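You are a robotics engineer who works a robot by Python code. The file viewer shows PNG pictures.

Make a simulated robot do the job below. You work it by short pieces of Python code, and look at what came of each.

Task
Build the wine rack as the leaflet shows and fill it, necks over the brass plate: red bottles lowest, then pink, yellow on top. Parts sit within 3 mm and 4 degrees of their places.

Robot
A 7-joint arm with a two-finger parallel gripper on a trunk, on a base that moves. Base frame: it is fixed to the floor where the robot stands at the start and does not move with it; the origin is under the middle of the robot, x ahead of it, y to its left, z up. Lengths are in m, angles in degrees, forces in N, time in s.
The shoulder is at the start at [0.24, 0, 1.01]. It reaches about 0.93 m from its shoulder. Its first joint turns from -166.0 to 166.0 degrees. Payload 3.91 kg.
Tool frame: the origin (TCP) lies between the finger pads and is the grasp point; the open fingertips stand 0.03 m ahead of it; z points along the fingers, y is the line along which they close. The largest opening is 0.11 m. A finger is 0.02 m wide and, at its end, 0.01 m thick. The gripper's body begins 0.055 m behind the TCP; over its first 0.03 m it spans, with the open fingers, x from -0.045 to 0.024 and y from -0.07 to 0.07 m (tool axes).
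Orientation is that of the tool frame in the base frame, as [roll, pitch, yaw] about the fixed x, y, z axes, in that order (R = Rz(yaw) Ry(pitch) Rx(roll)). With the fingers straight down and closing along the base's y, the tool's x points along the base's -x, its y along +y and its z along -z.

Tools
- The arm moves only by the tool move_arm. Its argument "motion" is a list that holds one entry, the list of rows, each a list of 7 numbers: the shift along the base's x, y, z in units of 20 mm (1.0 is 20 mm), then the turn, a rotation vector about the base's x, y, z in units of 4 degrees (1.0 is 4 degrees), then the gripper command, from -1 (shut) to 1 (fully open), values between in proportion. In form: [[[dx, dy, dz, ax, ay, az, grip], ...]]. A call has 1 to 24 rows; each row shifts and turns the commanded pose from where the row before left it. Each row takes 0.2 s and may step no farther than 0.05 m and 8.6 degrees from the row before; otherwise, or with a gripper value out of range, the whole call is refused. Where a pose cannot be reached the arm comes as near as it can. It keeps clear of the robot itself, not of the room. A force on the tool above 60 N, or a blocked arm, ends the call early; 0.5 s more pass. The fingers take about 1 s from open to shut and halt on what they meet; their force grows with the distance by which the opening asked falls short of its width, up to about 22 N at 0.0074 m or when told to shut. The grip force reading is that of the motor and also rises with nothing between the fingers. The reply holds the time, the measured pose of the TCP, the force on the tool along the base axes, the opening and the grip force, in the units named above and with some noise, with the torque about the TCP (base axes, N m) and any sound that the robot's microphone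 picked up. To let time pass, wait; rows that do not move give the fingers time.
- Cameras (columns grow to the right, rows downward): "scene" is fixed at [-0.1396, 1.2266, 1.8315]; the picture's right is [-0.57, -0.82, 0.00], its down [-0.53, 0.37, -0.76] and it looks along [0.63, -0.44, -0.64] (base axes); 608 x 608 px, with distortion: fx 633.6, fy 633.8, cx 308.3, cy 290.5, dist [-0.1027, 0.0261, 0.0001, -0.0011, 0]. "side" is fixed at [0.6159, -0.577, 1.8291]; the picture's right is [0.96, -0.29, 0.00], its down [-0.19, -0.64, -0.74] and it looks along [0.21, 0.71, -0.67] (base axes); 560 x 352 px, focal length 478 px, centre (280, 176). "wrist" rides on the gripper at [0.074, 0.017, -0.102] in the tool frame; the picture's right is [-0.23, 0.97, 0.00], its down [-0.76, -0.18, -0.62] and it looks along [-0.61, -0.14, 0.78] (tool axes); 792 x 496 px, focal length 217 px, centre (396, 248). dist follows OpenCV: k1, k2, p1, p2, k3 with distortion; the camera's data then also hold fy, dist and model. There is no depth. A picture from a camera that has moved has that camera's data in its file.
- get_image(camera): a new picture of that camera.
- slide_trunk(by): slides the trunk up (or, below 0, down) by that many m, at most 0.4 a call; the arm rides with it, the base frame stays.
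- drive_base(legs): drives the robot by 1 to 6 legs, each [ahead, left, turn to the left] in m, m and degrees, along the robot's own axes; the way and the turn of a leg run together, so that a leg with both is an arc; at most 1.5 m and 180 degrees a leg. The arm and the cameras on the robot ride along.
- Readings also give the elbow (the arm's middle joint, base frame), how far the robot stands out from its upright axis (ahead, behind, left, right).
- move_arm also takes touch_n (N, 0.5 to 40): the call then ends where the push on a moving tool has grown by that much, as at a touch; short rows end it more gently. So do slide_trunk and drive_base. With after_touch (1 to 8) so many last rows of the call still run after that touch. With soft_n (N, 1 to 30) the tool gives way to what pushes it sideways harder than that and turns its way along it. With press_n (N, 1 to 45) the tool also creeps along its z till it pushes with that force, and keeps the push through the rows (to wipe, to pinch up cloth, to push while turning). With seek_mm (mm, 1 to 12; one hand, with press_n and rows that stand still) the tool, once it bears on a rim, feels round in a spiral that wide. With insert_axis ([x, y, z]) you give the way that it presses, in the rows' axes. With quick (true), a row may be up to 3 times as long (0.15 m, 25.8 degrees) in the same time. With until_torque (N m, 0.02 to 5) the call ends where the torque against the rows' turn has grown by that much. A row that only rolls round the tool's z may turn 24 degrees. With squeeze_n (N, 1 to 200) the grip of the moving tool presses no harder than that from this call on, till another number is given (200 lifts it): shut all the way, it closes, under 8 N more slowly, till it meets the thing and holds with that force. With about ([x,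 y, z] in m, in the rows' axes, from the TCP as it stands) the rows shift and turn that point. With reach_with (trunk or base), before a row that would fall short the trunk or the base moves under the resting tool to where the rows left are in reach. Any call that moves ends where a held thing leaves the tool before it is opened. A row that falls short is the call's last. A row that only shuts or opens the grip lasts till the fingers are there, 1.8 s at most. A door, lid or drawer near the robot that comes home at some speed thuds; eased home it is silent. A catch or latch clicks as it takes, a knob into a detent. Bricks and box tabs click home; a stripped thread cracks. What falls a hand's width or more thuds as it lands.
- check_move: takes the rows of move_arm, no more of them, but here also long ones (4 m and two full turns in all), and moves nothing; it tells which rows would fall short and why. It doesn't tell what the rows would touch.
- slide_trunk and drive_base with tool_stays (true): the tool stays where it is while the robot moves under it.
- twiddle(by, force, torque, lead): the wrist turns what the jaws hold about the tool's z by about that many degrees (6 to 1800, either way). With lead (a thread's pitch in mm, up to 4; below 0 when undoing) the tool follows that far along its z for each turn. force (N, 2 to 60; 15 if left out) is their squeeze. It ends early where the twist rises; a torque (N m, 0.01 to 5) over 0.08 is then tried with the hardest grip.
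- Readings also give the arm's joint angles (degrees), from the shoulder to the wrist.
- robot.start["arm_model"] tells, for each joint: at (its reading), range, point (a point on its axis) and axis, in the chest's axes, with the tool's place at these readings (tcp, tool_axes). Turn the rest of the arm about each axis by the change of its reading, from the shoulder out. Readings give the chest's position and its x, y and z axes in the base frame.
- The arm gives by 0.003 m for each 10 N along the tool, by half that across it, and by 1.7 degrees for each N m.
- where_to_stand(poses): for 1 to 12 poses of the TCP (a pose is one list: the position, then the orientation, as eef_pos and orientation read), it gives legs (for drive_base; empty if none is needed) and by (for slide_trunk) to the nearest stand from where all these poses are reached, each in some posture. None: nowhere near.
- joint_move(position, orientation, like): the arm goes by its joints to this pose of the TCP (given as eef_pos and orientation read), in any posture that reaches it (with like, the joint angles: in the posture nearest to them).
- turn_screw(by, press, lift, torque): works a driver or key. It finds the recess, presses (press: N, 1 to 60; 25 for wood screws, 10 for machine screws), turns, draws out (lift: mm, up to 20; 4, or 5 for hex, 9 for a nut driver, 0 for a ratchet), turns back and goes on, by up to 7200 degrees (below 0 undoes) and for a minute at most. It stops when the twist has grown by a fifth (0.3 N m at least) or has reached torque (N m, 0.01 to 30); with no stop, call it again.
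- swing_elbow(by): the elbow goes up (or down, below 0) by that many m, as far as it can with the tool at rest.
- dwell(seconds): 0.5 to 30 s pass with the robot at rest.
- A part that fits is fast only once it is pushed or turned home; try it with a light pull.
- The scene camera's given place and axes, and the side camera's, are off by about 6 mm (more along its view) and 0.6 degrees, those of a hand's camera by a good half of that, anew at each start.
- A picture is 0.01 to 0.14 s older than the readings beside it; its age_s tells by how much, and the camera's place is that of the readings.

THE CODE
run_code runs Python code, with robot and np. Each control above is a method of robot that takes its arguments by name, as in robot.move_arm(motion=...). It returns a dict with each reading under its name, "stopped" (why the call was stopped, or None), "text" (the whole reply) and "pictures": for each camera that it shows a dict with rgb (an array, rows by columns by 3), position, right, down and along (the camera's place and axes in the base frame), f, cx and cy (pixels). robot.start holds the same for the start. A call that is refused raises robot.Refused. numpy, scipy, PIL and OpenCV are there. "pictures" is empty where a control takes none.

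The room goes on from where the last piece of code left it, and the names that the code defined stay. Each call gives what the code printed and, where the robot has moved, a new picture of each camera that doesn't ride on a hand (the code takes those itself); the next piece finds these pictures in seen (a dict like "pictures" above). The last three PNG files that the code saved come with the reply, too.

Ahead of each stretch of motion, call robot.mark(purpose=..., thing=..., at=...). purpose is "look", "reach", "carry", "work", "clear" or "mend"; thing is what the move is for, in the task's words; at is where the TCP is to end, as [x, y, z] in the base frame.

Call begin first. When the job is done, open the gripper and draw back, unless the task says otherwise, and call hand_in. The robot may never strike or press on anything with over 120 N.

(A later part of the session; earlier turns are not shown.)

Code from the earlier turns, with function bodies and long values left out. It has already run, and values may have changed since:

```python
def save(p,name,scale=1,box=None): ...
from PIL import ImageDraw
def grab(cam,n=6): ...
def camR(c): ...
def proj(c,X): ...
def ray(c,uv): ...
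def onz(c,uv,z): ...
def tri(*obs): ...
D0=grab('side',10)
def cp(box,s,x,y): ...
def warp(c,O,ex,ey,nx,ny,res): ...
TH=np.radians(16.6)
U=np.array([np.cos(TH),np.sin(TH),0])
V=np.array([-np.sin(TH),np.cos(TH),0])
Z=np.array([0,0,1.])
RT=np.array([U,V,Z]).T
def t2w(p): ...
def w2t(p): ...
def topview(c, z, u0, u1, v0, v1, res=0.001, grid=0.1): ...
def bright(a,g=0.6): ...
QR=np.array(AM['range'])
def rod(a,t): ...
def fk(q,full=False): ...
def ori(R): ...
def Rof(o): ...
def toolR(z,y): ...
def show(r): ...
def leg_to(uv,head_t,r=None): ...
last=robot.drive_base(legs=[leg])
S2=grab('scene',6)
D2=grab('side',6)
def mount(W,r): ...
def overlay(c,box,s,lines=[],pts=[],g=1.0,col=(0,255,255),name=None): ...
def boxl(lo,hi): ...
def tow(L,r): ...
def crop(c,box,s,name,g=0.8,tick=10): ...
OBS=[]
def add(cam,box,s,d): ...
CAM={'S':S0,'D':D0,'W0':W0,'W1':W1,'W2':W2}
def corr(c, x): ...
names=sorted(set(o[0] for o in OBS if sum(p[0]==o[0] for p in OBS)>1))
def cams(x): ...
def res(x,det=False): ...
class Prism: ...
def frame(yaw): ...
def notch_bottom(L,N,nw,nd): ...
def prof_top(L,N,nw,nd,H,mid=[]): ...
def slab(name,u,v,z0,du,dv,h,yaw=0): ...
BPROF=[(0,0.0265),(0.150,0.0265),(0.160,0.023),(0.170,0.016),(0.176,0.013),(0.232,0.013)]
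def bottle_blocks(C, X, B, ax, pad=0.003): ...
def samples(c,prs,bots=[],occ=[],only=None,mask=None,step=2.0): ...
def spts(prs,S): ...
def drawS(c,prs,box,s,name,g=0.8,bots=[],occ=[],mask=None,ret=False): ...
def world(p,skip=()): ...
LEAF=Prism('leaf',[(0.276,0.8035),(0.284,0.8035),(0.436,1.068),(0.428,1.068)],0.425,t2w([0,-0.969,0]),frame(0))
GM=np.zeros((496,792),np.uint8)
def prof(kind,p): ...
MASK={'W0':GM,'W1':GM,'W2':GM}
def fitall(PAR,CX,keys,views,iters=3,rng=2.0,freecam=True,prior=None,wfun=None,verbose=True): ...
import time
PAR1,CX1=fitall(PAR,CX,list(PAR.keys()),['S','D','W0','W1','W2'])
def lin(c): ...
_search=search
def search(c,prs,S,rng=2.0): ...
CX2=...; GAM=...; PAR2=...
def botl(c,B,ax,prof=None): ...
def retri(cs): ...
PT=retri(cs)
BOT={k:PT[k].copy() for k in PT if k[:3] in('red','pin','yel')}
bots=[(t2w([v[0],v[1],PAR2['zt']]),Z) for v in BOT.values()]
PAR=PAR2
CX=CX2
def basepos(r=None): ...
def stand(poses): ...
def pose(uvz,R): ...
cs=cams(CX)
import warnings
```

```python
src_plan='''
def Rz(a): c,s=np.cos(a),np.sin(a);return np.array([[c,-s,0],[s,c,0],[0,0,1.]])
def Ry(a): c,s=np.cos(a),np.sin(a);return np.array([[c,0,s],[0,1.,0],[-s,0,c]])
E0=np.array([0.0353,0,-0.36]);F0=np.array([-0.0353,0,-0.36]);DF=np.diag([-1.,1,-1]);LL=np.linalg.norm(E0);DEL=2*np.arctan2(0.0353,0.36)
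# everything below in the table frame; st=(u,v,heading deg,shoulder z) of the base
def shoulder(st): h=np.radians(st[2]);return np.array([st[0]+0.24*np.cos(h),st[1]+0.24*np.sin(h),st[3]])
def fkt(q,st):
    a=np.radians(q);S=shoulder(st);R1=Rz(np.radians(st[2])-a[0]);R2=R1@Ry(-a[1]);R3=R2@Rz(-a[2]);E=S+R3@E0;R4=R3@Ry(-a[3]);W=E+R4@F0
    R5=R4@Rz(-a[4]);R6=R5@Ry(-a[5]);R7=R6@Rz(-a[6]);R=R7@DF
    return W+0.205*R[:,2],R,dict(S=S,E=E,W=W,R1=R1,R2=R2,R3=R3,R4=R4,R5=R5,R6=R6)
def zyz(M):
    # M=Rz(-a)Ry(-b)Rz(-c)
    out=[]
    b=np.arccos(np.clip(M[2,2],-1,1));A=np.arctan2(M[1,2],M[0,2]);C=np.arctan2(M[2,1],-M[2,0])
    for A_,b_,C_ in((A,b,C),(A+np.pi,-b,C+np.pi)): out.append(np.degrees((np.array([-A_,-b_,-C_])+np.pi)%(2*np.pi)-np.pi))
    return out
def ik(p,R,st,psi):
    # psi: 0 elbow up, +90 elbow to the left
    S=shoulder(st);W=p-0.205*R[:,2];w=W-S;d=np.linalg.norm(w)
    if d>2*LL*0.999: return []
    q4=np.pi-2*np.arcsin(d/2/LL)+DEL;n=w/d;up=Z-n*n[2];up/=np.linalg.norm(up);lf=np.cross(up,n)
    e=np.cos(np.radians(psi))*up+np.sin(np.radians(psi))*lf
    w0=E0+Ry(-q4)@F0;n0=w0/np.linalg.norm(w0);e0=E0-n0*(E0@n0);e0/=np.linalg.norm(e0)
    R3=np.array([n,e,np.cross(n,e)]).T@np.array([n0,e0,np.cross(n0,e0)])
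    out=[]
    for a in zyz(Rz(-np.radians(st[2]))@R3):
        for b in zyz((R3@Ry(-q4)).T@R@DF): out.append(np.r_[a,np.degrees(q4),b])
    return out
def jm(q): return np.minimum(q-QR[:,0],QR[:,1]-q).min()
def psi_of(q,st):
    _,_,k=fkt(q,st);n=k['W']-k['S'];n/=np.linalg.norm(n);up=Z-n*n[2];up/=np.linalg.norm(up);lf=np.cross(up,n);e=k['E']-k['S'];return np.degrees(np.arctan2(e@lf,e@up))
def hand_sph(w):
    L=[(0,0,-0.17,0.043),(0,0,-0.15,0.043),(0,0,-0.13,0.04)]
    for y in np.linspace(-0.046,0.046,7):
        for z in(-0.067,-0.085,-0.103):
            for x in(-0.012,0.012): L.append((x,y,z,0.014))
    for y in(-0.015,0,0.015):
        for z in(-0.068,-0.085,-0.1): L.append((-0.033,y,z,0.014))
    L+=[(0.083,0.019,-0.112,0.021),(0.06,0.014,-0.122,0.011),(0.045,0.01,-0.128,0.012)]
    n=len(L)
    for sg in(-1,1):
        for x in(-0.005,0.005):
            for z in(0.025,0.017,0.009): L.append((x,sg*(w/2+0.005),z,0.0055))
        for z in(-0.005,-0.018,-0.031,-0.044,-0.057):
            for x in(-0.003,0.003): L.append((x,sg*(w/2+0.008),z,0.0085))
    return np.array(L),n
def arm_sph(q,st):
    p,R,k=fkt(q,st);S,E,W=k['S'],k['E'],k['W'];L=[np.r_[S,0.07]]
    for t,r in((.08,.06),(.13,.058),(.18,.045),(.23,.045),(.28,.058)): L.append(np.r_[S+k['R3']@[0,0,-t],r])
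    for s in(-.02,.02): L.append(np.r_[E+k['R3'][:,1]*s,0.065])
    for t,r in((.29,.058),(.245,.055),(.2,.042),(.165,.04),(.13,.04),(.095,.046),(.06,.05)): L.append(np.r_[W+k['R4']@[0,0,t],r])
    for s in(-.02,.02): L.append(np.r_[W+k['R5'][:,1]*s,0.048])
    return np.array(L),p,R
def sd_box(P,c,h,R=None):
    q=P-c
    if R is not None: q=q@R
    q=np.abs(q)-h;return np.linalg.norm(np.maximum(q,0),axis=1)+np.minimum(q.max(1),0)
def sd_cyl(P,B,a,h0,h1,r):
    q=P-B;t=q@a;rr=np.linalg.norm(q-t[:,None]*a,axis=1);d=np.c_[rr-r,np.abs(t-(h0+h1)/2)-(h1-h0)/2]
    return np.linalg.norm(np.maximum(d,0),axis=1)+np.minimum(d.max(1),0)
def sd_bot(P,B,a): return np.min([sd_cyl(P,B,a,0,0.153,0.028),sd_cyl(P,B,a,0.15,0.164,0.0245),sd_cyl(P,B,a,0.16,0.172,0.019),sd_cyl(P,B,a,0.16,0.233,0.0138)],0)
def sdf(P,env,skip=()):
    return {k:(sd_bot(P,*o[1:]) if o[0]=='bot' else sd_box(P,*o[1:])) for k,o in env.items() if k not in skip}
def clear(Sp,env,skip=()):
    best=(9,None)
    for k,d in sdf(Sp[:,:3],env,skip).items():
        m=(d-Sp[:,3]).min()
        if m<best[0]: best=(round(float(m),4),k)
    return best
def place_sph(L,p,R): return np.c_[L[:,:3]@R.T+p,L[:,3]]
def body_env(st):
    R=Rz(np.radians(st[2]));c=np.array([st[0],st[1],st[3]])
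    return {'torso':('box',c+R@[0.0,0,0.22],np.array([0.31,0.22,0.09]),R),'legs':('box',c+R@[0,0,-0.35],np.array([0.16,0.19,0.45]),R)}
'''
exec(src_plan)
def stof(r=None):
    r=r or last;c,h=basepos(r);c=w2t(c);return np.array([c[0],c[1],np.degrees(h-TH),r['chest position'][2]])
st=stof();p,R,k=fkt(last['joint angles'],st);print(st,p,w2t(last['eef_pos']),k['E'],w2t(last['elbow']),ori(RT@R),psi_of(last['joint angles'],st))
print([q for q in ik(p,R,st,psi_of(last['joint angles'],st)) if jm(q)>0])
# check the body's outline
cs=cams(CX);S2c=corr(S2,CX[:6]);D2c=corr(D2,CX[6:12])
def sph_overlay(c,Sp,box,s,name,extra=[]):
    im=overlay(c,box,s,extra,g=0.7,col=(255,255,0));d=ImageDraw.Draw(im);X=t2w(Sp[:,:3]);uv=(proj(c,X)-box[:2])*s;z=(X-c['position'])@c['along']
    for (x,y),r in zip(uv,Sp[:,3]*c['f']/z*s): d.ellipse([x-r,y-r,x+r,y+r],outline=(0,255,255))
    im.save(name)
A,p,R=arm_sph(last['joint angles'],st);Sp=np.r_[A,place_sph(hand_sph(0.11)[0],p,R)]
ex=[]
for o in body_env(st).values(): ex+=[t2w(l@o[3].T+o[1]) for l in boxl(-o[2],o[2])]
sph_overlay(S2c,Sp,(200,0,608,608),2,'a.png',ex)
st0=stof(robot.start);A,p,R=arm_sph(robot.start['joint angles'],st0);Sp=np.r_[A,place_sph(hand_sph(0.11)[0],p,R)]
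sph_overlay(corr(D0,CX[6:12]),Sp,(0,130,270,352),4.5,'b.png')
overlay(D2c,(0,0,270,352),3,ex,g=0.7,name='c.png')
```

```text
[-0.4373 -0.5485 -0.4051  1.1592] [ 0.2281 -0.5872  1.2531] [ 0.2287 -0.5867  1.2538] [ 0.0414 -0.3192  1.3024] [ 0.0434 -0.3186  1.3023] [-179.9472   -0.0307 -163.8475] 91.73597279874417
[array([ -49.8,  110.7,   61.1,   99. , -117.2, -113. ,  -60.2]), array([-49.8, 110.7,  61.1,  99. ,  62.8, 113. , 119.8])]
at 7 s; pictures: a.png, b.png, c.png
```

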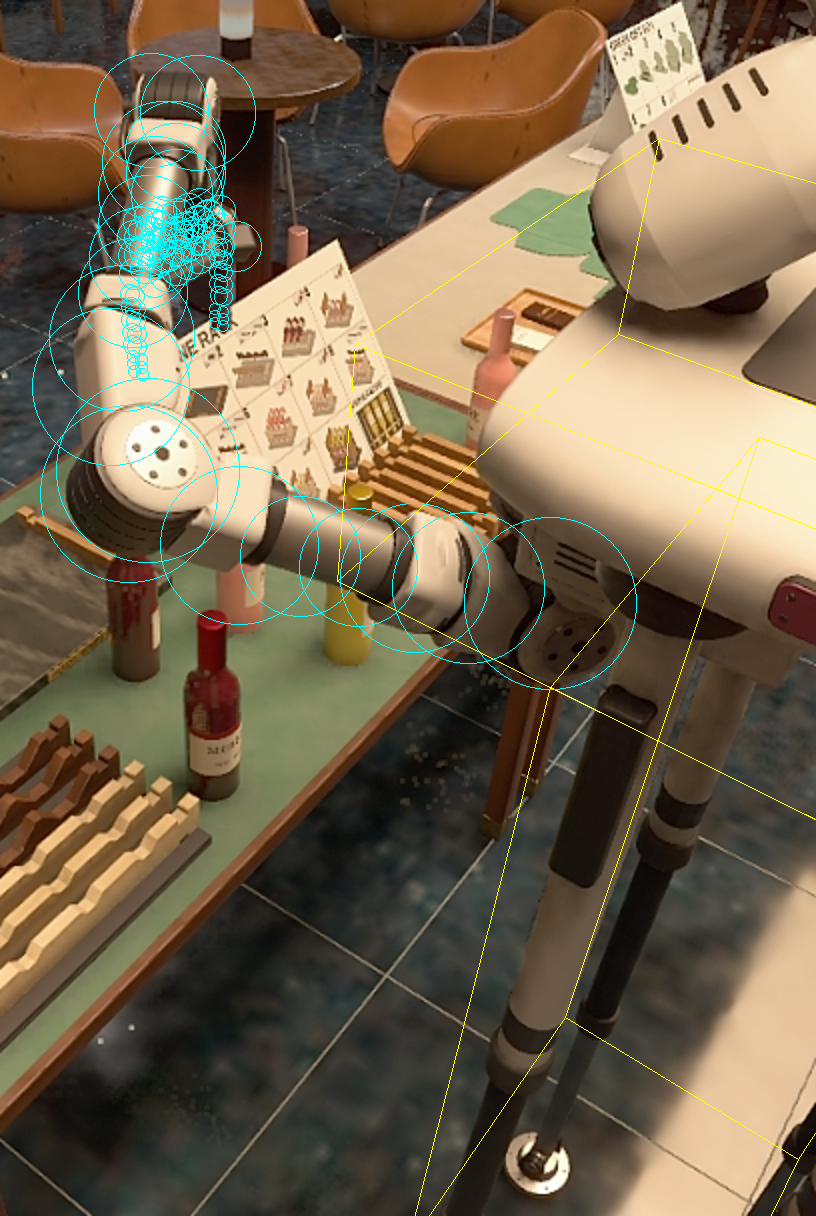

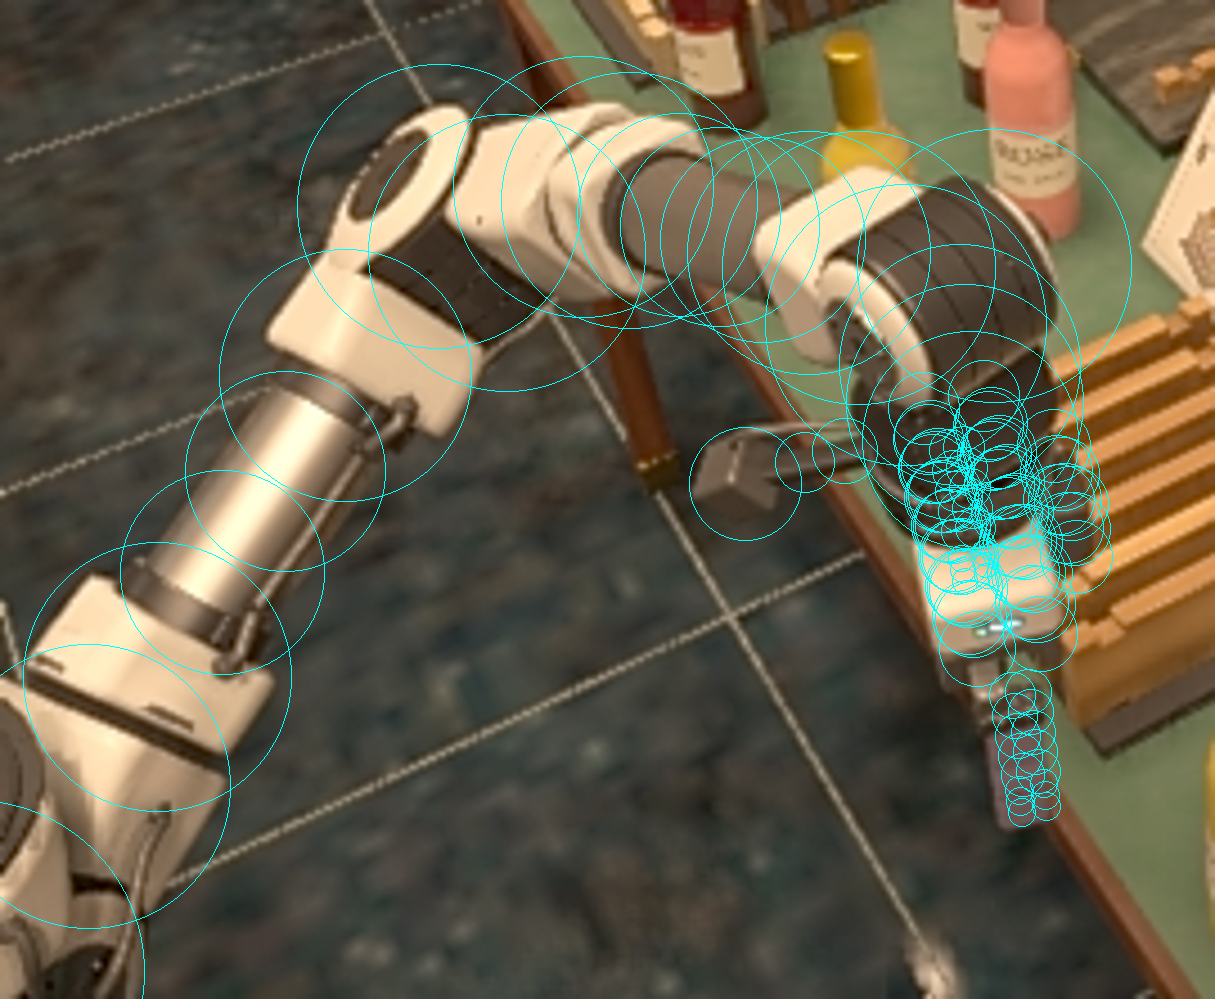

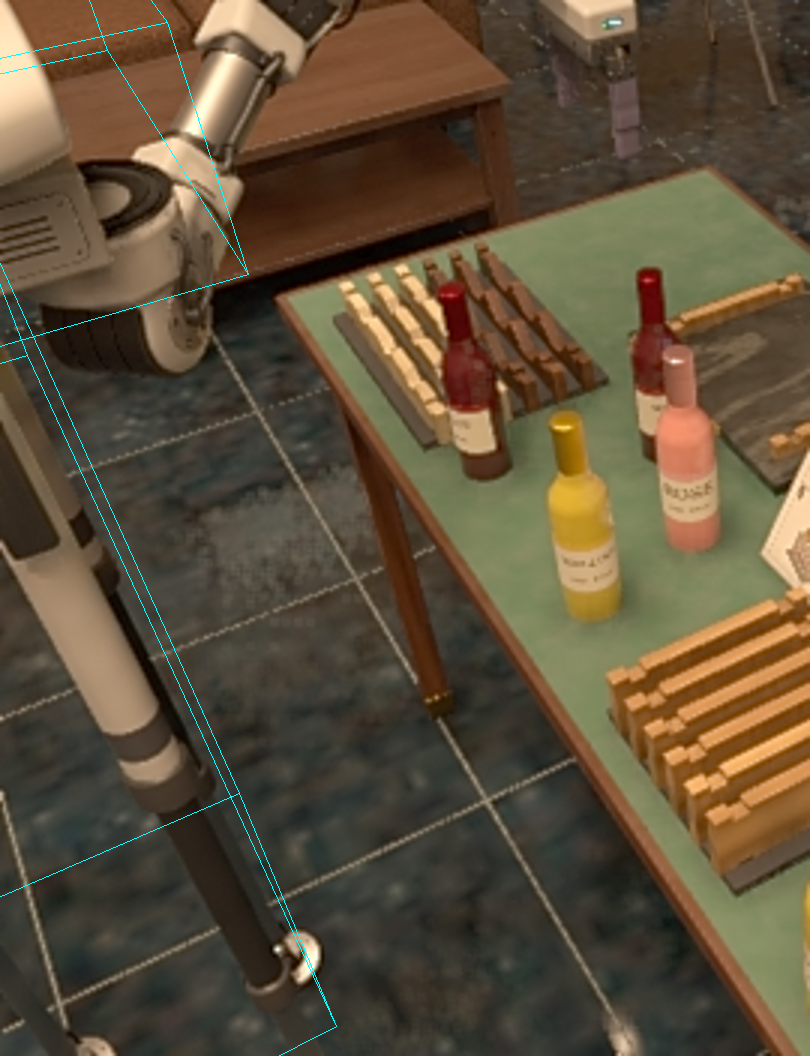

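```python
eU,eV=np.array([1.,0,0]),np.array([0,1.,0])
def body_env(st):
    R=Rz(np.radians(st[2]));c=np.array([st[0],st[1],st[3]])
    return {'torso':('box',c+R@[0.0,0,0.22],np.array([0.21,0.18,0.09]),R),'legs':('box',c+R@[0,0,-0.35],np.array([0.15,0.18,0.45]),R)}
TP=0.086;ZR0=0.8328;ZS0=0.860;ZB0=0.876
def mkenv(gone=(),rails=0,sides=0,placed=()):
    p=PAR;e={'table':('box',np.array([0.32,-0.64,0.76]),np.array([0.325,0.645,0.0435])),'table2':('box',np.array([0.32,-1.9,0.76]),np.array([0.325,0.6,0.0435])),
     'base':('box',np.array([p['ru'],p['rv'],0.813]),np.array([0.124,0.174,0.009]))}
    a=np.arctan2(0.152,0.2645);e['leaf']=('box',np.array([0.356,-0.969,0.936]),np.array([0.006,0.215,0.155]),Ry(a))
    e['leafback']=('box',np.array([0.42,-0.969,0.88]),np.array([0.055,0.16,0.08]))
    for k,v in BOT.items():
        if k not in gone: e[k]=('bot',np.array([v[0],v[1],0.8033]),Z)
    for i in range(6):
        if 'side%d'%i not in gone: e['side%d'%i]=('box',np.array([p['su'],p['sv']-i*p['sp'],0.8485]),np.array([0.102,0.007,0.0355]))
        if 'rail%d'%i not in gone: e['rail%d'%i]=('box',np.array([p['lu']+i*p['lp'],p['lv'],0.8325]),np.array([0.007,0.16,0.0195]))
    for sg in(-1,1): e['run%d'%sg]=('box',np.array([p['ru'],p['rv']+sg*0.135,0.8335]),np.array([0.102,0.007,0.0115]))
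    for i in range(rails): e['R%d'%i]=('box',np.array([p['ru']+(0.0775 if i%2==0 else -0.0775),p['rv'],ZR0+0.0195+TP*(i//2)]),np.array([0.007,0.16,0.0195]))
    for i in range(sides): e['S%d'%i]=('box',np.array([p['ru'],p['rv']+(0.135 if i%2==0 else -0.135),ZS0+0.0355+TP*(i//2)]),np.array([0.102,0.007,0.0355]))
    for tier,slot in placed: e['B%d%d'%(tier,slot)]=('bot',np.array([p['ru']+0.116,p['rv']+0.08*slot,ZB0+TP*tier]),-eU)
    return e
def evalq(q,st,env,w,skip=()):
    A,p,R=arm_sph(q,st);H,n=hand_sph(w);Hs=place_sph(H,p,R)
    return clear(A,env),clear(Hs[:n],env),clear(Hs[n:],env,skip),clear(np.r_[A[5:],Hs],body_env(st))
def best_psi(p,R,st,env,psis,w=0.03,j6=None):
    out=[]
    for psi in psis:
        qs=[q for q in ik(p,R,st,psi) if jm(q)>0 and (j6 is None or q[5]*j6>0) and q[1]>0]
        if not qs: continue
        q=max(qs,key=jm);A,_,_=arm_sph(q,st);c=clear(A,env);b=clear(A[5:],body_env(st))
        out.append((min(c[0]*1000/2,b[0]*1000,jm(q)*3,30),psi,q,c,jm(q)))
    return out
env=mkenv()
keys={'pickD':([0.25,-0.25,0.848],toolR(-Z,-eU)),'pickL':([0.07,-0.25,0.848],toolR(-Z,-eU)),'putD':([0.536,-0.515,0.868],toolR(-Z,-eU)),'putL':([0.382,-0.475,0.868],toolR(-Z,-eU)),
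'pickS0':([0.141,-0.898,0.885],toolR(-Z,-eV)),'pickS5':([0.141,-1.078,0.885],toolR(-Z,-eV)),'putSL3':([0.459,-0.38,1.15],toolR(-Z,-eV)),'putSR3':([0.459,-0.65,1.15],toolR(-Z,-eV)),'putD3':([0.536,-0.515,1.10],toolR(-Z,-eU))}
for st in ([-0.24,-0.55,0,1.16],[-0.3,-0.55,0,1.16],[-0.24,-0.7,0,1.16],[-0.3,-0.7,0,1.16]):
    print(st)
    for k,(p,R) in keys.items():
        o=best_psi(np.array(p),R,st,env,range(-120,121,10),j6=1)
        print('  ',k,' '.join('%d:%d'%(x[1],x[0]) for x in o if x[0]>0))
```

```text
[-0.24, -0.55, 0, 1.16]
   pickD -100:0 -90:12 -80:30 -70:30 -60:30 -50:27 -40:7 40:4 50:14 60:27 70:26 80:24 90:18 100:7
   pickL -90:17 -80:28 -70:28 -60:28 -50:22 -40:0
   putD -100:3 -90:8 -80:16 -70:28 -60:30 -50:30 -40:23 -30:6 30:6 40:23 50:30 60:30 70:30 80:30 90:25 100:17 110:10 120:1
   putL -100:5 -90:18 -80:20 -70:18 -60:18 -50:21 -40:0 40:0 50:21 60:28 70:28 80:28 90:28 100:25 110:18 120:11
   pickS0 50:14 60:30 70:30 80:30 90:20 100:0
   pickS5 -90:0 -80:3 -70:5 -60:5 -50:4 -40:0 30:6 40:20 50:27 60:27 70:27 80:26 90:17 100:3
   putSL3 -100:10 -90:30 -80:30 -70:15 70:15 80:30 90:30 100:10
   putSR3 -100:10 -90:30 -80:30 -70:14 70:14 80:30 90:30 100:10
   putD3 -110:0 -100:22 -90:30 -80:30 -70:27 -60:6 60:6 70:27 80:30 90:30 100:22 110:0
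[-0.3, -0.55, 0, 1.16]
   pickD -90:1 -80:17 -70:19 -60:19 -50:15 -40:6 40:12 50:28 60:30 70:30 80:30 90:30 100:27 110:14
   pickL -80:21 -70:30 -60:30 -50:23 -40:1
   putD -90:0 -80:17 -70:30 -60:30 -50:30 -40:30 -30:0 30:0 40:30 50:30 60:30 70:30 80:30 90:30 100:22 110:12 120:1
   putL -90:9 -80:19 -70:23 -60:26 -50:27 -40:7 40:7 50:27 60:28 70:28 80:28 90:28 100:28 110:28 120:21
   pickS0 -80:4 -70:4 -60:1 50:17 60:30 70:30 80:28 90:2
   pickS5 -110:6 -100:13 -90:18 -80:21 -70:22 -60:21 -50:22 -40:11 -30:6 30:6 40:24 50:28 60:28 70:28 80:23 90:4
   putSL3 -100:11 -90:30 -80:30 -70:18 70:18 80:30 90:30 100:11
   putSR3 -100:11 -90:30 -80:30 -70:17 70:17 80:30 90:30 100:11
   putD3 -110:6 -100:24 -90:30 -80:30 -70:30 -60:15 60:15 70:30 80:30 90:30 100:24 110:6
[-0.24, -0.7, 0, 1.16]
   pickD -90:9 -80:24 -70:30 -60:30 -50:29 -40:17 30:4 40:16 50:29 60:30 70:29 80:26 90:21 100:13 110:2
   pickL -80:20 -70:30 -60:30 -50:30 -40:15
   putD -80:3 -70:17 -60:30 -50:30 -40:29 -30:3 30:3 40:29 50:30 60:30 70:30 80:30 90:18 100:2
   putL 40:6 50:26 60:29 70:29 80:29 90:29 100:21 110:12
   pickS0 
   pickS5 50:17 60:25 70:25 80:24 90:9 100:1
   putSL3 -100:12 -90:30 -80:30 -70:19 -60:0 60:0 70:19 80:30 90:30 100:12
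   putSR3 -100:10 -90:30 -80:30 -70:14 70:14 80:30 90:30 100:10
   putD3 -110:3 -100:23 -90:30 -80:30 -70:30 -60:10 60:10 70:30 80:30 90:30 100:23 110:3
[-0.3, -0.7, 0, 1.16]
   pickD -90:1 -80:11 -70:10 -60:6 30:2 40:30 50:30 60:30 70:30 80:30 90:30 100:30 110:25 120:19
   pickL -80:15 -70:30 -60:30 -50:30 -40:17 -30:1
   putD -110:0 -100:3 -90:5 -80:12 -70:22 -60:30 -50:30 -40:27 40:27 50:30 60:30 70:30 80:29 90:17 100:3
   putL -110:9 -100:13 -90:9 -80:7 -70:7 -60:11 -50:18 -40:15 40:15 50:30 60:29 70:29 80:29 90:29 100:19 110:11
   pickS0 -100:0 -90:9 -80:9 -70:9 -60:9 50:8 60:9 70:9 80:9 90:2
   pickS5 -90:0 -80:5 -70:5 -60:2 50:20 60:26 70:26 80:26 90:17
   putSL3 -100:14 -90:30 -80:30 -70:24 -60:8 60:8 70:24 80:30 90:30 100:14
   putSR3 -100:11 -90:30 -80:30 -70:17 70:17 80:30 90:30 100:11
   putD3 -110:9 -100:25 -90:30 -80:30 -70:30 -60:20 -50:5 50:5 60:20 70:30 80:30 90:30 100:25 110:9
at 7 s; pictures: none, as the robot has not moved
```

```python
def gR(al,s,az):
    # tool axes for an upright bottle: tilt al, camera on the neck side (s=1) or not, azimuth az of the fingers
    a=np.radians(al);d=np.array([np.cos(np.radians(az)),np.sin(np.radians(az)),0]);z=d*np.cos(a)-Z*np.sin(a);x=s*(Z*np.cos(a)+d*np.sin(a));return np.array([x,np.cross(z,x),z]).T
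def pR(al,s):
    a=np.radians(al);z=eU*np.sin(a)-Z*np.cos(a);x=s*(-eU*np.cos(a)-Z*np.sin(a));return np.array([x,np.cross(z,x),z]).T
HG=0.105;Z0=0.012
for k,(p,R) in {'pickL':keys['pickL'],'pickLl':(keys['pickL'][0],toolR(-Z,eU))}.items():
  for st in ([-0.27,-0.55,0,1.16],[-0.27,-0.42,0,1.16]):
    for psi in (50,70,90):
        for q in ik(np.array(p),R,st,psi):
            if q[1]>0 and q[5]>0: print(k,st[1],psi,q.round(),evalq(q,st,env,0.03,['rail0']))
print('hand vs own bottle')
for s in(1,-1):
    for al in(0,15,25,35,45,55):
        R=gR(al,s,0);p=np.array([0,0,HG])-Z0*R[:,2];H,n=hand_sph(0.07);Hs=place_sph(H,p,R)
        print(s,al,clear(Hs[:n],{'b':('bot',np.zeros(3),Z)}),'lowest',(Hs[:,2]-Hs[:,3]).min().round(3),end=' | ')
    print()
```

```text
pickL -0.55 50 [-124.  116.  126.  136.   96.   47.   84.] ((0.1133, 'redB'), (0.049, 'rail0'), (-0.0027, 'rail1'), (-0.03, 'torso'))
pickL -0.55 70 [-134.  100.  115.  136.  101.   65.   88.] ((0.1133, 'redB'), (0.049, 'rail0'), (-0.0027, 'rail1'), (-0.04, 'legs'))
pickL -0.55 90 [-141.   83.  107.  136.  107.   83.   92.] ((0.1133, 'redB'), (0.049, 'rail0'), (-0.0027, 'rail1'), (-0.0621, 'legs'))
pickL -0.42 50 [-116.  117.  131.  155.  117.   49.   51.] ((0.1027, 'redB'), (0.049, 'rail1'), (-0.0027, 'rail1'), (-0.0136, 'torso'))
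pickL -0.42 70 [-129.  101.  123.  155.  116.   67.   61.] ((0.1027, 'redB'), (0.049, 'rail0'), (-0.0027, 'rail1'), (-0.0235, 'legs'))
pickL -0.42 90 [-139.   84.  118.  155.  118.   84.   71.] ((0.1027, 'redB'), (0.049, 'rail1'), (-0.0027, 'rail1'), (-0.0536, 'legs'))
pickLl -0.55 50 [-124.  116.  126.  136.   96.   47.  -96.] ((0.1133, 'redB'), (0.049, 'rail0'), (-0.0027, 'rail1'), (-0.03, 'torso'))
pickLl -0.55 70 [-134.  100.  115.  136.  101.   65.  -92.] ((0.1133, 'redB'), (0.049, 'rail0'), (-0.0027, 'rail1'), (-0.04, 'legs'))
pickLl -0.55 90 [-141.   83.  107.  136.  107.   83.  -88.] ((0.1133, 'redB'), (0.049, 'rail0'), (-0.0027, 'rail1'), (-0.0621, 'legs'))
pickLl -0.42 50 [-116.  117.  131.  155.  117.   49. -129.] ((0.1027, 'redB'), (0.049, 'rail1'), (-0.0027, 'rail1'), (-0.0136, 'torso'))
pickLl -0.42 70 [-129.  101.  123.  155.  116.   67. -119.] ((0.1027, 'redB'), (0.049, 'rail0'), (-0.0027, 'rail1'), (-0.0235, 'legs'))
pickLl -0.42 90 [-139.   84.  118.  155.  118.   84. -109.] ((0.1027, 'redB'), (0.049, 'rail1'), (-0.0027, 'rail1'), (-0.0536, 'legs'))
hand vs own bottle
1 0 (0.037, 'b') lowest 0.058 | 1 15 (0.0312, 'b') lowest 0.08 | 1 25 (0.0245, 'b') lowest 0.089 | 1 35 (0.0167, 'b') lowest 0.088 | 1 45 (0.0068, 'b') lowest 0.087 | 1 55 (0.0009, 'b') lowest 0.086 | 
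-1 0 (0.037, 'b') lowest 0.001 | -1 15 (0.027, 'b') lowest 0.036 | -1 25 (0.0204, 'b') lowest 0.061 | -1 35 (0.0121, 'b') lowest 0.087 | -1 45 (0.0052, 'b') lowest 0.087 | -1 55 (-0.0089, 'b') lowest 0.086 |
at 7 s; pictures: none, as the robot has not moved
```

```python
order=['redB','redA','redC','pinkA','pinkB','pinkC','yelA','yelB','yelC']
def stage_env(name):
    i=order.index(name);t=i//3
    gone=order[:i]+['side%d'%j for j in range(2*t)]
    return mkenv(gone,rails=2*t+2,sides=2*t,placed=[(j//3,j%3-1) for j in range(i)])
def score(p,R,st,env,w,skip,psis=range(40,121,10)):
    H,n=hand_sph(w);Hs=place_sph(H,p,R);hc=min(clear(Hs,env,skip)[0],clear(Hs,body_env(st))[0])
    if hc<0: return (-1,)
    best=(-1,)
    for psi in psis:
        for q in ik(p,R,st,psi):
            if q[1]<=0 or jm(q)<=0: continue
            A,_,_=arm_sph(q,st);sc=min(hc*1000,clear(A,env)[0]*1000,clear(A[5:],body_env(st))[0]*1000,jm(q)*3,40)
            if sc>best[0]: best=(sc,psi,q)
    return best
t0=time.time()
for name in order:
    env=stage_env(name);b=BOT[name];print(name)
    for st in ([-0.26,-0.5,0,1.16],[-0.22,-0.8,0,1.16],[-0.40,-0.5,0,1.16]):
        for al in(30,45):
            row=[]
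            for az in range(-180,180,30):
                R=gR(al,1,az);p=np.array([b[0],b[1],0.8033+HG])-Z0*R[:,2];o=score(p,R,st,env,0.08,[name],range(40,121,20))
                if o[0]>3: row.append('%d:%d(%d)'%(az,o[0],o[1]))
            if row: print('   ',st[:2],al,' '.join(row))
print(time.time()-t0)
```

```text
redB
    [-0.26, -0.5] 30 -180:12(80) -150:33(60) -120:24(60) 120:6(40)
    [-0.26, -0.5] 45 -180:7(60) -150:7(60)
    [-0.22, -0.8] 30 -150:22(40) -120:23(40) -90:4(40) 120:3(40)
    [-0.22, -0.8] 45 -180:13(60) -150:13(60)
    [-0.4, -0.5] 30 -180:9(80) -150:40(60) -120:40(60) -90:40(60) -60:9(60) 90:8(40) 120:10(40)
    [-0.4, -0.5] 45 -180:29(80) -150:40(60) -120:40(60) -90:30(60) 90:14(60) 120:36(60)
redA
    [-0.26, -0.5] 30 -180:24(40) -150:30(60) -120:28(60) -90:29(60) 150:15(40)
    [-0.26, -0.5] 45 -180:40(60) -150:34(60) -120:27(60) -90:28(60) 120:26(60) 150:37(60)
    [-0.22, -0.8] 30 -180:24(40) -150:25(40) -120:28(60) -90:29(60) -60:8(60) 150:15(40)
    [-0.22, -0.8] 45 -180:40(60) -150:34(60) -120:27(60) -90:27(60) 120:26(60) 150:37(60)
    [-0.4, -0.5] 30 -180:20(40) -150:30(60) -120:28(60) -90:29(60) -60:40(60) -30:19(60) 0:9(40) 30:12(60) 150:10(40)
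    [-0.4, -0.5] 45 -180:40(60) -150:34(60) -120:27(60) -90:29(60) -60:40(60) -30:24(60) 0:15(60) 30:21(60) 120:26(40) 150:29(40)
redC
    [-0.22, -0.8] 30 90:19(40)
    [-0.22, -0.8] 45 -150:18(40) 60:11(60) 90:27(60) 120:12(40)
pinkA
    [-0.26, -0.5] 30 -120:18(60) -90:8(40) 60:10(40) 90:27(40)
    [-0.26, -0.5] 45 -180:23(60) -150:30(60) -120:39(60) 60:16(60) 90:40(60) 120:30(60)
    [-0.22, -0.8] 30 -120:22(60) -90:21(60)
    [-0.22, -0.8] 45 -180:18(80) -150:30(60) -120:40(80) -90:13(80) 120:17(60)
    [-0.4, -0.5] 30 -120:24(40) -90:40(60) -60:30(60) -30:7(40) 60:10(40) 90:24(40)
    [-0.4, -0.5] 45 -180:22(80) -150:30(60) -120:40(60) -90:40(60) -60:32(60) -30:14(60) 60:16(60) 90:28(60) 120:31(40)
pinkB
    [-0.26, -0.5] 30 -120:27(60) -90:25(60) -60:27(60) -30:4(40)
    [-0.26, -0.5] 45 -150:35(60) -120:40(60) -90:35(60) -60:29(40) -30:4(40)
    [-0.22, -0.8] 30 -120:27(60) -90:8(40) -30:4(40) 90:19(40) 120:22(40) 150:23(60)
    [-0.22, -0.8] 45 -180:18(40) -150:35(60) -120:40(60) -90:12(60) -60:5(60) -30:4(60) 90:20(40) 120:33(60) 150:39(60)
    [-0.4, -0.5] 30 -120:27(60) -90:25(60) -60:27(60) -30:4(40)
    [-0.4, -0.5] 45 -120:40(60) -90:35(60) -60:29(60) -30:4(40)
pinkC
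    [-0.22, -0.8] 30 -120:19(40) 30:20(40)
    [-0.22, -0.8] 45 -120:34(60) -90:12(40) 30:24(40) 60:19(40)
yelA
    [-0.26, -0.5] 30 -180:21(60) -150:35(60) 30:16(40) 60:22(60) 90:38(60) 120:40(60) 150:40(60)
    [-0.26, -0.5] 45 -180:40(60) -150:19(60) 30:25(60) 60:40(60) 90:40(60) 120:40(60) 150:40(60)
    [-0.22, -0.8] 30 -180:19(60) -150:27(60) -120:15(60) 150:4(40)
    [-0.4, -0.5] 30 -180:38(60) -150:36(60) -120:40(60) -90:13(40) 0:3(40) 30:16(40) 60:23(40) 90:27(40) 120:25(40) 150:40(60)
    [-0.4, -0.5] 45 -180:40(60) -150:40(60) -120:40(60) -90:7(60) 30:37(60) 60:38(60) 90:40(60) 120:40(60) 150:40(60)
yelB
    [-0.26, -0.5] 30 -150:40(60) -120:40(60) -90:40(60) -60:40(60) -30:40(60)
    [-0.26, -0.5] 45 -150:40(60) -120:40(60) -90:40(60) -60:40(60) -30:40(60)
    [-0.22, -0.8] 30 -180:40(60) -150:40(60) -120:33(60) -90:8(40) -60:19(60) -30:18(40) 0:27(40) 30:25(40) 60:14(40) 90:14(40) 120:32(60) 150:40(60)
    [-0.22, -0.8] 45 -180:40(60) -150:40(60) -120:35(60) -90:14(60) -60:23(60) -30:40(60) 0:40(60) 30:28(60) 60:31(40) 90:38(60) 120:40(60) 150:40(60)
    [-0.4, -0.5] 30 -120:40(60) -90:40(60) -60:40(60) -30:40(60)
    [-0.4, -0.5] 45 -120:40(60) -90:40(60) -60:40(60) -30:40(60)
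yelC
    [-0.26, -0.5] 45 -120:8(40)
    [-0.22, -0.8] 30 90:21(40)
    [-0.22, -0.8] 45 -180:16(40) -150:40(60) -120:18(40) 90:21(40) 120:25(40) 150:18(40)
11.39264178276062
at 7 s; pictures: none, as the robot has not moved
```

```python
def stS(su,sv,h): return [su-0.24*np.cos(np.radians(h)),sv-0.24*np.sin(np.radians(h)),h,1.16]
AL=40
def putB(tier,slot,al=None,s=1,h=None):
    R=pR(AL if al is None else al,s);return np.array([PAR['ru']+0.116-(h or HG),PAR['rv']+0.08*slot,ZB0+TP*tier])-Z0*R[:,2],R
keys.update({'putL':([0.382,-0.515,0.862],toolR(-Z,-eU)),'putD':([0.536,-0.515,0.866],toolR(-Z,-eU)),'pickL2':([0.142,-0.25,0.848],toolR(-Z,-eU)),'putSR1':([0.459,-0.65,0.94],toolR(-Z,-eV)),'putB0R':putB(0,-1),'putB0L':putB(0,1),'putB2R':putB(2,-1)})
for st in (stS(-0.04,-0.55,20),stS(-0.04,-0.6,25),stS(-0.07,-0.58,25)):
    print(np.array(st))
    for k,(p,R) in keys.items():
        env=mkenv(['redA','redB'] if k[:4]=='putB' else [])
        o=best_psi(np.array(p),R,st,env,range(30,121,10),j6=1)
        H,n=hand_sph(0.066 if k[:4]=='putB' else 0.022)
        print('  ',k,' '.join('%d:%d'%(x[1],x[0]) for x in o if x[0]>0),'hand',clear(place_sph(H[:n],np.array(p),R),env),[x[2].round() for x in o if x[1]==70])
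cw=cams(CX)['W0'];Rt=Rof(robot.start['orientation']);pt=np.array(robot.start['eef_pos'])
def on_tool_x(uv,x):
    d=Rt.T@ray(cw,uv);o=Rt.T@(cw['position']-pt);return o+d*(x-o[0])/d[0]
for nm,xy in dict(tipin=(60,778),tipout=(135,760),step0=(255,877),step1=(340,883),top=(632,1168)).items(): print(nm,on_tool_x(cp((470,55),6,*xy),0.01))
print(on_tool_x(cp((470,55),6,58,940),-0.01))
```

```text
[-0.2655 -0.6321 20.      1.16  ]
   pickD 40:10 50:30 60:30 70:30 80:30 90:30 100:30 110:30 120:24 hand (0.049, 'rail4') [array([-81.,  99., 113., 118.,  93.,  66.,  74.])]
   pickL 50:7 60:15 70:17 80:14 90:5 hand (0.049, 'rail0') [array([-112.,  100.,  115.,  136.,  101.,   65.,   86.])]
   putD 30:2 40:30 50:30 60:30 70:30 80:30 90:27 100:21 110:11 120:1 hand (0.097, 'base') [array([-23.,  96., 111.,  84.,  81.,  70.,  52.])]
   putL 40:6 50:19 60:19 70:18 80:19 90:19 100:19 110:19 120:18 hand (0.024, 'redA') [array([-39., 100., 111., 118.,  91.,  67.,  34.])]
   pickS0 50:16 60:30 70:30 80:30 90:6 hand (0.054, 'side1') [array([  24.,  102.,  109.,  124.,   90.,   68., -126.])]
   pickS5 30:7 40:22 50:28 60:27 70:27 80:26 90:8 hand (0.0244, 'pinkB') [array([  49.,   99.,  109.,   89.,   81.,   71., -115.])]
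   putSL3 70:17 80:30 90:30 100:11 hand (0.2551, 'redA') [array([-47., 118.,  89.,  89.,  62.,  91., -23.])]
   putSR3 70:16 80:30 90:30 100:11 hand (0.142, 'leaf') [array([-20., 119.,  87.,  93.,  61.,  91., -55.])]
   putD3 60:12 70:30 80:30 90:30 100:23 110:4 hand (0.2057, 'leaf') [array([-25., 114.,  96.,  81.,  66.,  88.,  56.])]
   pickL2 40:3 50:21 60:30 70:30 80:30 90:30 100:20 110:3 hand (0.049, 'rail1') [array([-99., 100., 114., 130.,  98.,  65.,  79.])]
   putSR1 50:15 60:30 70:30 80:30 90:30 100:24 110:14 120:2 hand (0.0472, 'leaf') [array([-17., 104., 104., 102.,  78.,  74., -61.])]
   putB0R 40:9 50:29 60:30 70:30 80:30 90:30 100:30 110:30 120:11 hand (0.0698, 'run-1') [array([-31.,  99., 115., 126., 143.,  61.,  84.])]
   putB0L 40:10 50:30 60:30 70:30 80:30 90:30 100:30 110:30 120:15 hand (0.0629, 'run1') [array([-54.,  99., 115., 123., 140.,  45., 105.])]
   putB2R 60:10 70:30 80:30 90:30 100:30 110:30 120:30 hand (0.1033, 'leaf') [array([-38., 112.,  91., 128., 114.,  65.,  98.])]
[-0.2575 -0.7014 25.      1.16  ]
   pickD 40:15 50:30 60:30 70:30 80:30 90:30 100:30 110:30 120:27 hand (0.049, 'rail4') [array([-77.,  98., 112., 111.,  90.,  66.,  83.])]
   pickL 40:4 50:13 60:29 70:27 80:25 90:19 100:7 hand (0.049, 'rail0') [array([-106.,  100.,  114.,  127.,   97.,   65.,   94.])]
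   putD 30:1 40:30 50:30 60:30 70:30 80:30 90:28 100:15 110:2 hand (0.097, 'base') [array([-22.,  96., 111.,  82.,  80.,  70.,  57.])]
   putL 40:7 50:19 60:19 70:19 80:19 90:19 100:19 110:19 120:15 hand (0.024, 'redA') [array([-40., 100., 111., 116.,  90.,  67.,  41.])]
   pickS0 50:12 60:30 70:30 80:30 90:7 hand (0.054, 'side1') [array([  22.,  103.,  109.,  132.,   93.,   67., -127.])]
   pickS5 40:12 50:27 60:27 70:27 80:27 90:14 hand (0.0244, 'pinkB') [array([  47.,  100.,  109.,  100.,   83.,   70., -120.])]
   putSL3 70:18 80:30 90:30 100:11 hand (0.2551, 'redA') [array([-45., 118.,  91.,  85.,  62.,  92., -16.])]
   putSR3 70:15 80:30 90:30 100:10 hand (0.142, 'leaf') [array([-21., 119.,  87.,  95.,  61.,  91., -50.])]
   putD3 60:12 70:30 80:30 90:30 100:23 110:4 hand (0.2057, 'leaf') [array([-24., 113.,  96.,  79.,  66.,  89.,  62.])]
   pickL2 40:7 50:27 60:30 70:30 80:30 90:30 100:30 110:19 120:3 hand (0.049, 'rail1') [array([-94.,  99., 113., 122.,  94.,  65.,  88.])]
   putSR1 50:14 60:30 70:30 80:30 90:30 100:23 110:7 hand (0.0472, 'leaf') [array([-19., 104., 104., 103.,  79.,  73., -56.])]
   putB0R 40:9 50:29 60:30 70:30 80:30 90:30 100:30 110:30 120:11 hand (0.0698, 'run-1') [array([-34.,  99., 115., 126., 143.,  56.,  89.])]
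   putB0L 40:12 50:30 60:30 70:30 80:30 90:30 100:30 110:30 120:21 hand (0.0629, 'run1') [array([-54.,  98., 114., 120., 135.,  40., 114.])]
   putB2R 60:10 70:30 80:30 90:30 100:30 110:30 120:30 hand (0.1033, 'leaf') [array([-41., 112.,  91., 129., 113.,  60., 104.])]
[-0.2875 -0.6814 25.      1.16  ]
   pickD 40:15 50:30 60:30 70:30 80:30 90:30 100:30 110:30 120:28 hand (0.049, 'rail4') [array([-72.,  98., 112., 110.,  90.,  66.,  79.])]
   pickL 40:4 50:17 60:30 70:30 80:30 90:27 100:15 hand (0.049, 'rail0') [array([-101.,  100.,  114.,  129.,   97.,   65.,   88.])]
   putD 40:28 50:30 60:30 70:30 80:30 90:28 100:17 110:5 hand (0.097, 'base') [array([-16.,  95., 111.,  74.,  79.,  71.,  59.])]
   putL 40:10 50:19 60:19 70:19 80:19 90:19 100:19 110:19 120:17 hand (0.024, 'redA') [array([-35.,  99., 111., 111.,  88.,  67.,  41.])]
   pickS0 50:15 60:30 70:30 80:28 90:2 hand (0.054, 'side1') [array([  22.,  103.,  109.,  126.,   91.,   68., -122.])]
   pickS5 30:4 40:18 50:28 60:28 70:27 80:25 90:5 hand (0.0244, 'pinkB') [array([  48.,   99.,  109.,   93.,   81.,   70., -114.])]
   putSL3 60:1 70:20 80:30 90:30 100:12 hand (0.2551, 'redA') [array([-38., 117.,  93.,  80.,  63.,  92., -16.])]
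   putSR3 70:17 80:30 90:30 100:11 hand (0.142, 'leaf') [array([-15., 118.,  90.,  88.,  62.,  91., -48.])]
   putD3 50:1 60:17 70:30 80:30 90:30 100:25 110:7 hand (0.2057, 'leaf') [array([-17., 112.,  98.,  71.,  66.,  90.,  63.])]
   pickL2 40:7 50:27 60:30 70:30 80:30 90:30 100:30 110:30 120:19 hand (0.049, 'rail1') [array([-89.,  99., 113., 123.,  95.,  65.,  82.])]
   putSR1 40:1 50:20 60:30 70:30 80:30 90:30 100:23 110:8 hand (0.0472, 'leaf') [array([-13., 104., 105.,  96.,  78.,  74., -54.])]
   putB0R 40:12 50:30 60:30 70:30 80:30 90:30 100:30 110:30 120:13 hand (0.0698, 'run-1') [array([-28.,  98., 114., 121., 140.,  56.,  90.])]
   putB0L 40:15 50:30 60:30 70:30 80:30 90:30 100:30 110:30 120:21 hand (0.0629, 'run1') [array([-48.,  98., 114., 116., 134.,  41., 113.])]
   putB2R 60:12 70:30 80:30 90:30 100:30 110:30 120:30 hand (0.1033, 'leaf') [array([-35., 111.,  93., 123., 113.,  61., 104.])]
tipin [0.01   0.0575 0.0313]
tipout [0.01   0.0654 0.0317]
step0 [0.01   0.0664 0.0041]
step1 [0.01   0.0719 0.0004]
top [ 0.01    0.0719 -0.0386]
[-0.01    0.0575  0.0312]
at 7 s; pictures: none, as the robot has not moved
```

```python
STA=stS(-0.05,-0.59,25)
leg=leg_to(STA[:2],STA[2]);print(leg)
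robot.mark(purpose='reach',thing='dark rail',at=[float(x) for x in t2w([0.35,-0.44,1.25])])
last=robot.drive_base(legs=[leg]);show(last);print(stof())
W3=grab('wrist',8);R3=last;CAM['W3']=W3;MASK['W3']=GM
print(mount(W3,last))
drawS(cams(CX)['W3'],world(PAR),(150,0,700,300),2.6,'a.png',bots=bots,occ=[LEAF],mask=GM)
c=robot.check_move(motion=[[[-2,2,-2,0,0,-2,0]]*3]);print(c)
```

```text
[0.1365235299624649, -0.17726632413116414, 25.40511375840578]
t 9.0 stop None | uvz [ 0.3558 -0.4464  1.2543] ori [-180.0, 0.0, -138.6] F [0.7, -0.6, 0.1] T [0.04, 0.04, -0.01] w 0.1098 g 0.1
   q [-49.8, 110.7, 61.1, 99.0, 62.8, 113.0, 119.8] elbow [ 0.0705 -0.2842  1.3035] chest [-0.1374 -0.6363  1.1593] base [0.3111, 0.4075, 41.4]
[-0.2645 -0.6949 24.7756  1.1593]
(array([ 0.0751,  0.0199, -0.1007]), array([[-0.2273,  0.9738,  0.0007],
       [-0.7608, -0.1772, -0.6243],
       [-0.6078, -0.1424,  0.7812]]))
{'stopped': None, 'text': 'every row is in reach', 'every row is in reach': '', 'pictures': {}}
at 9 s; pictures: scene, side, a.png
```

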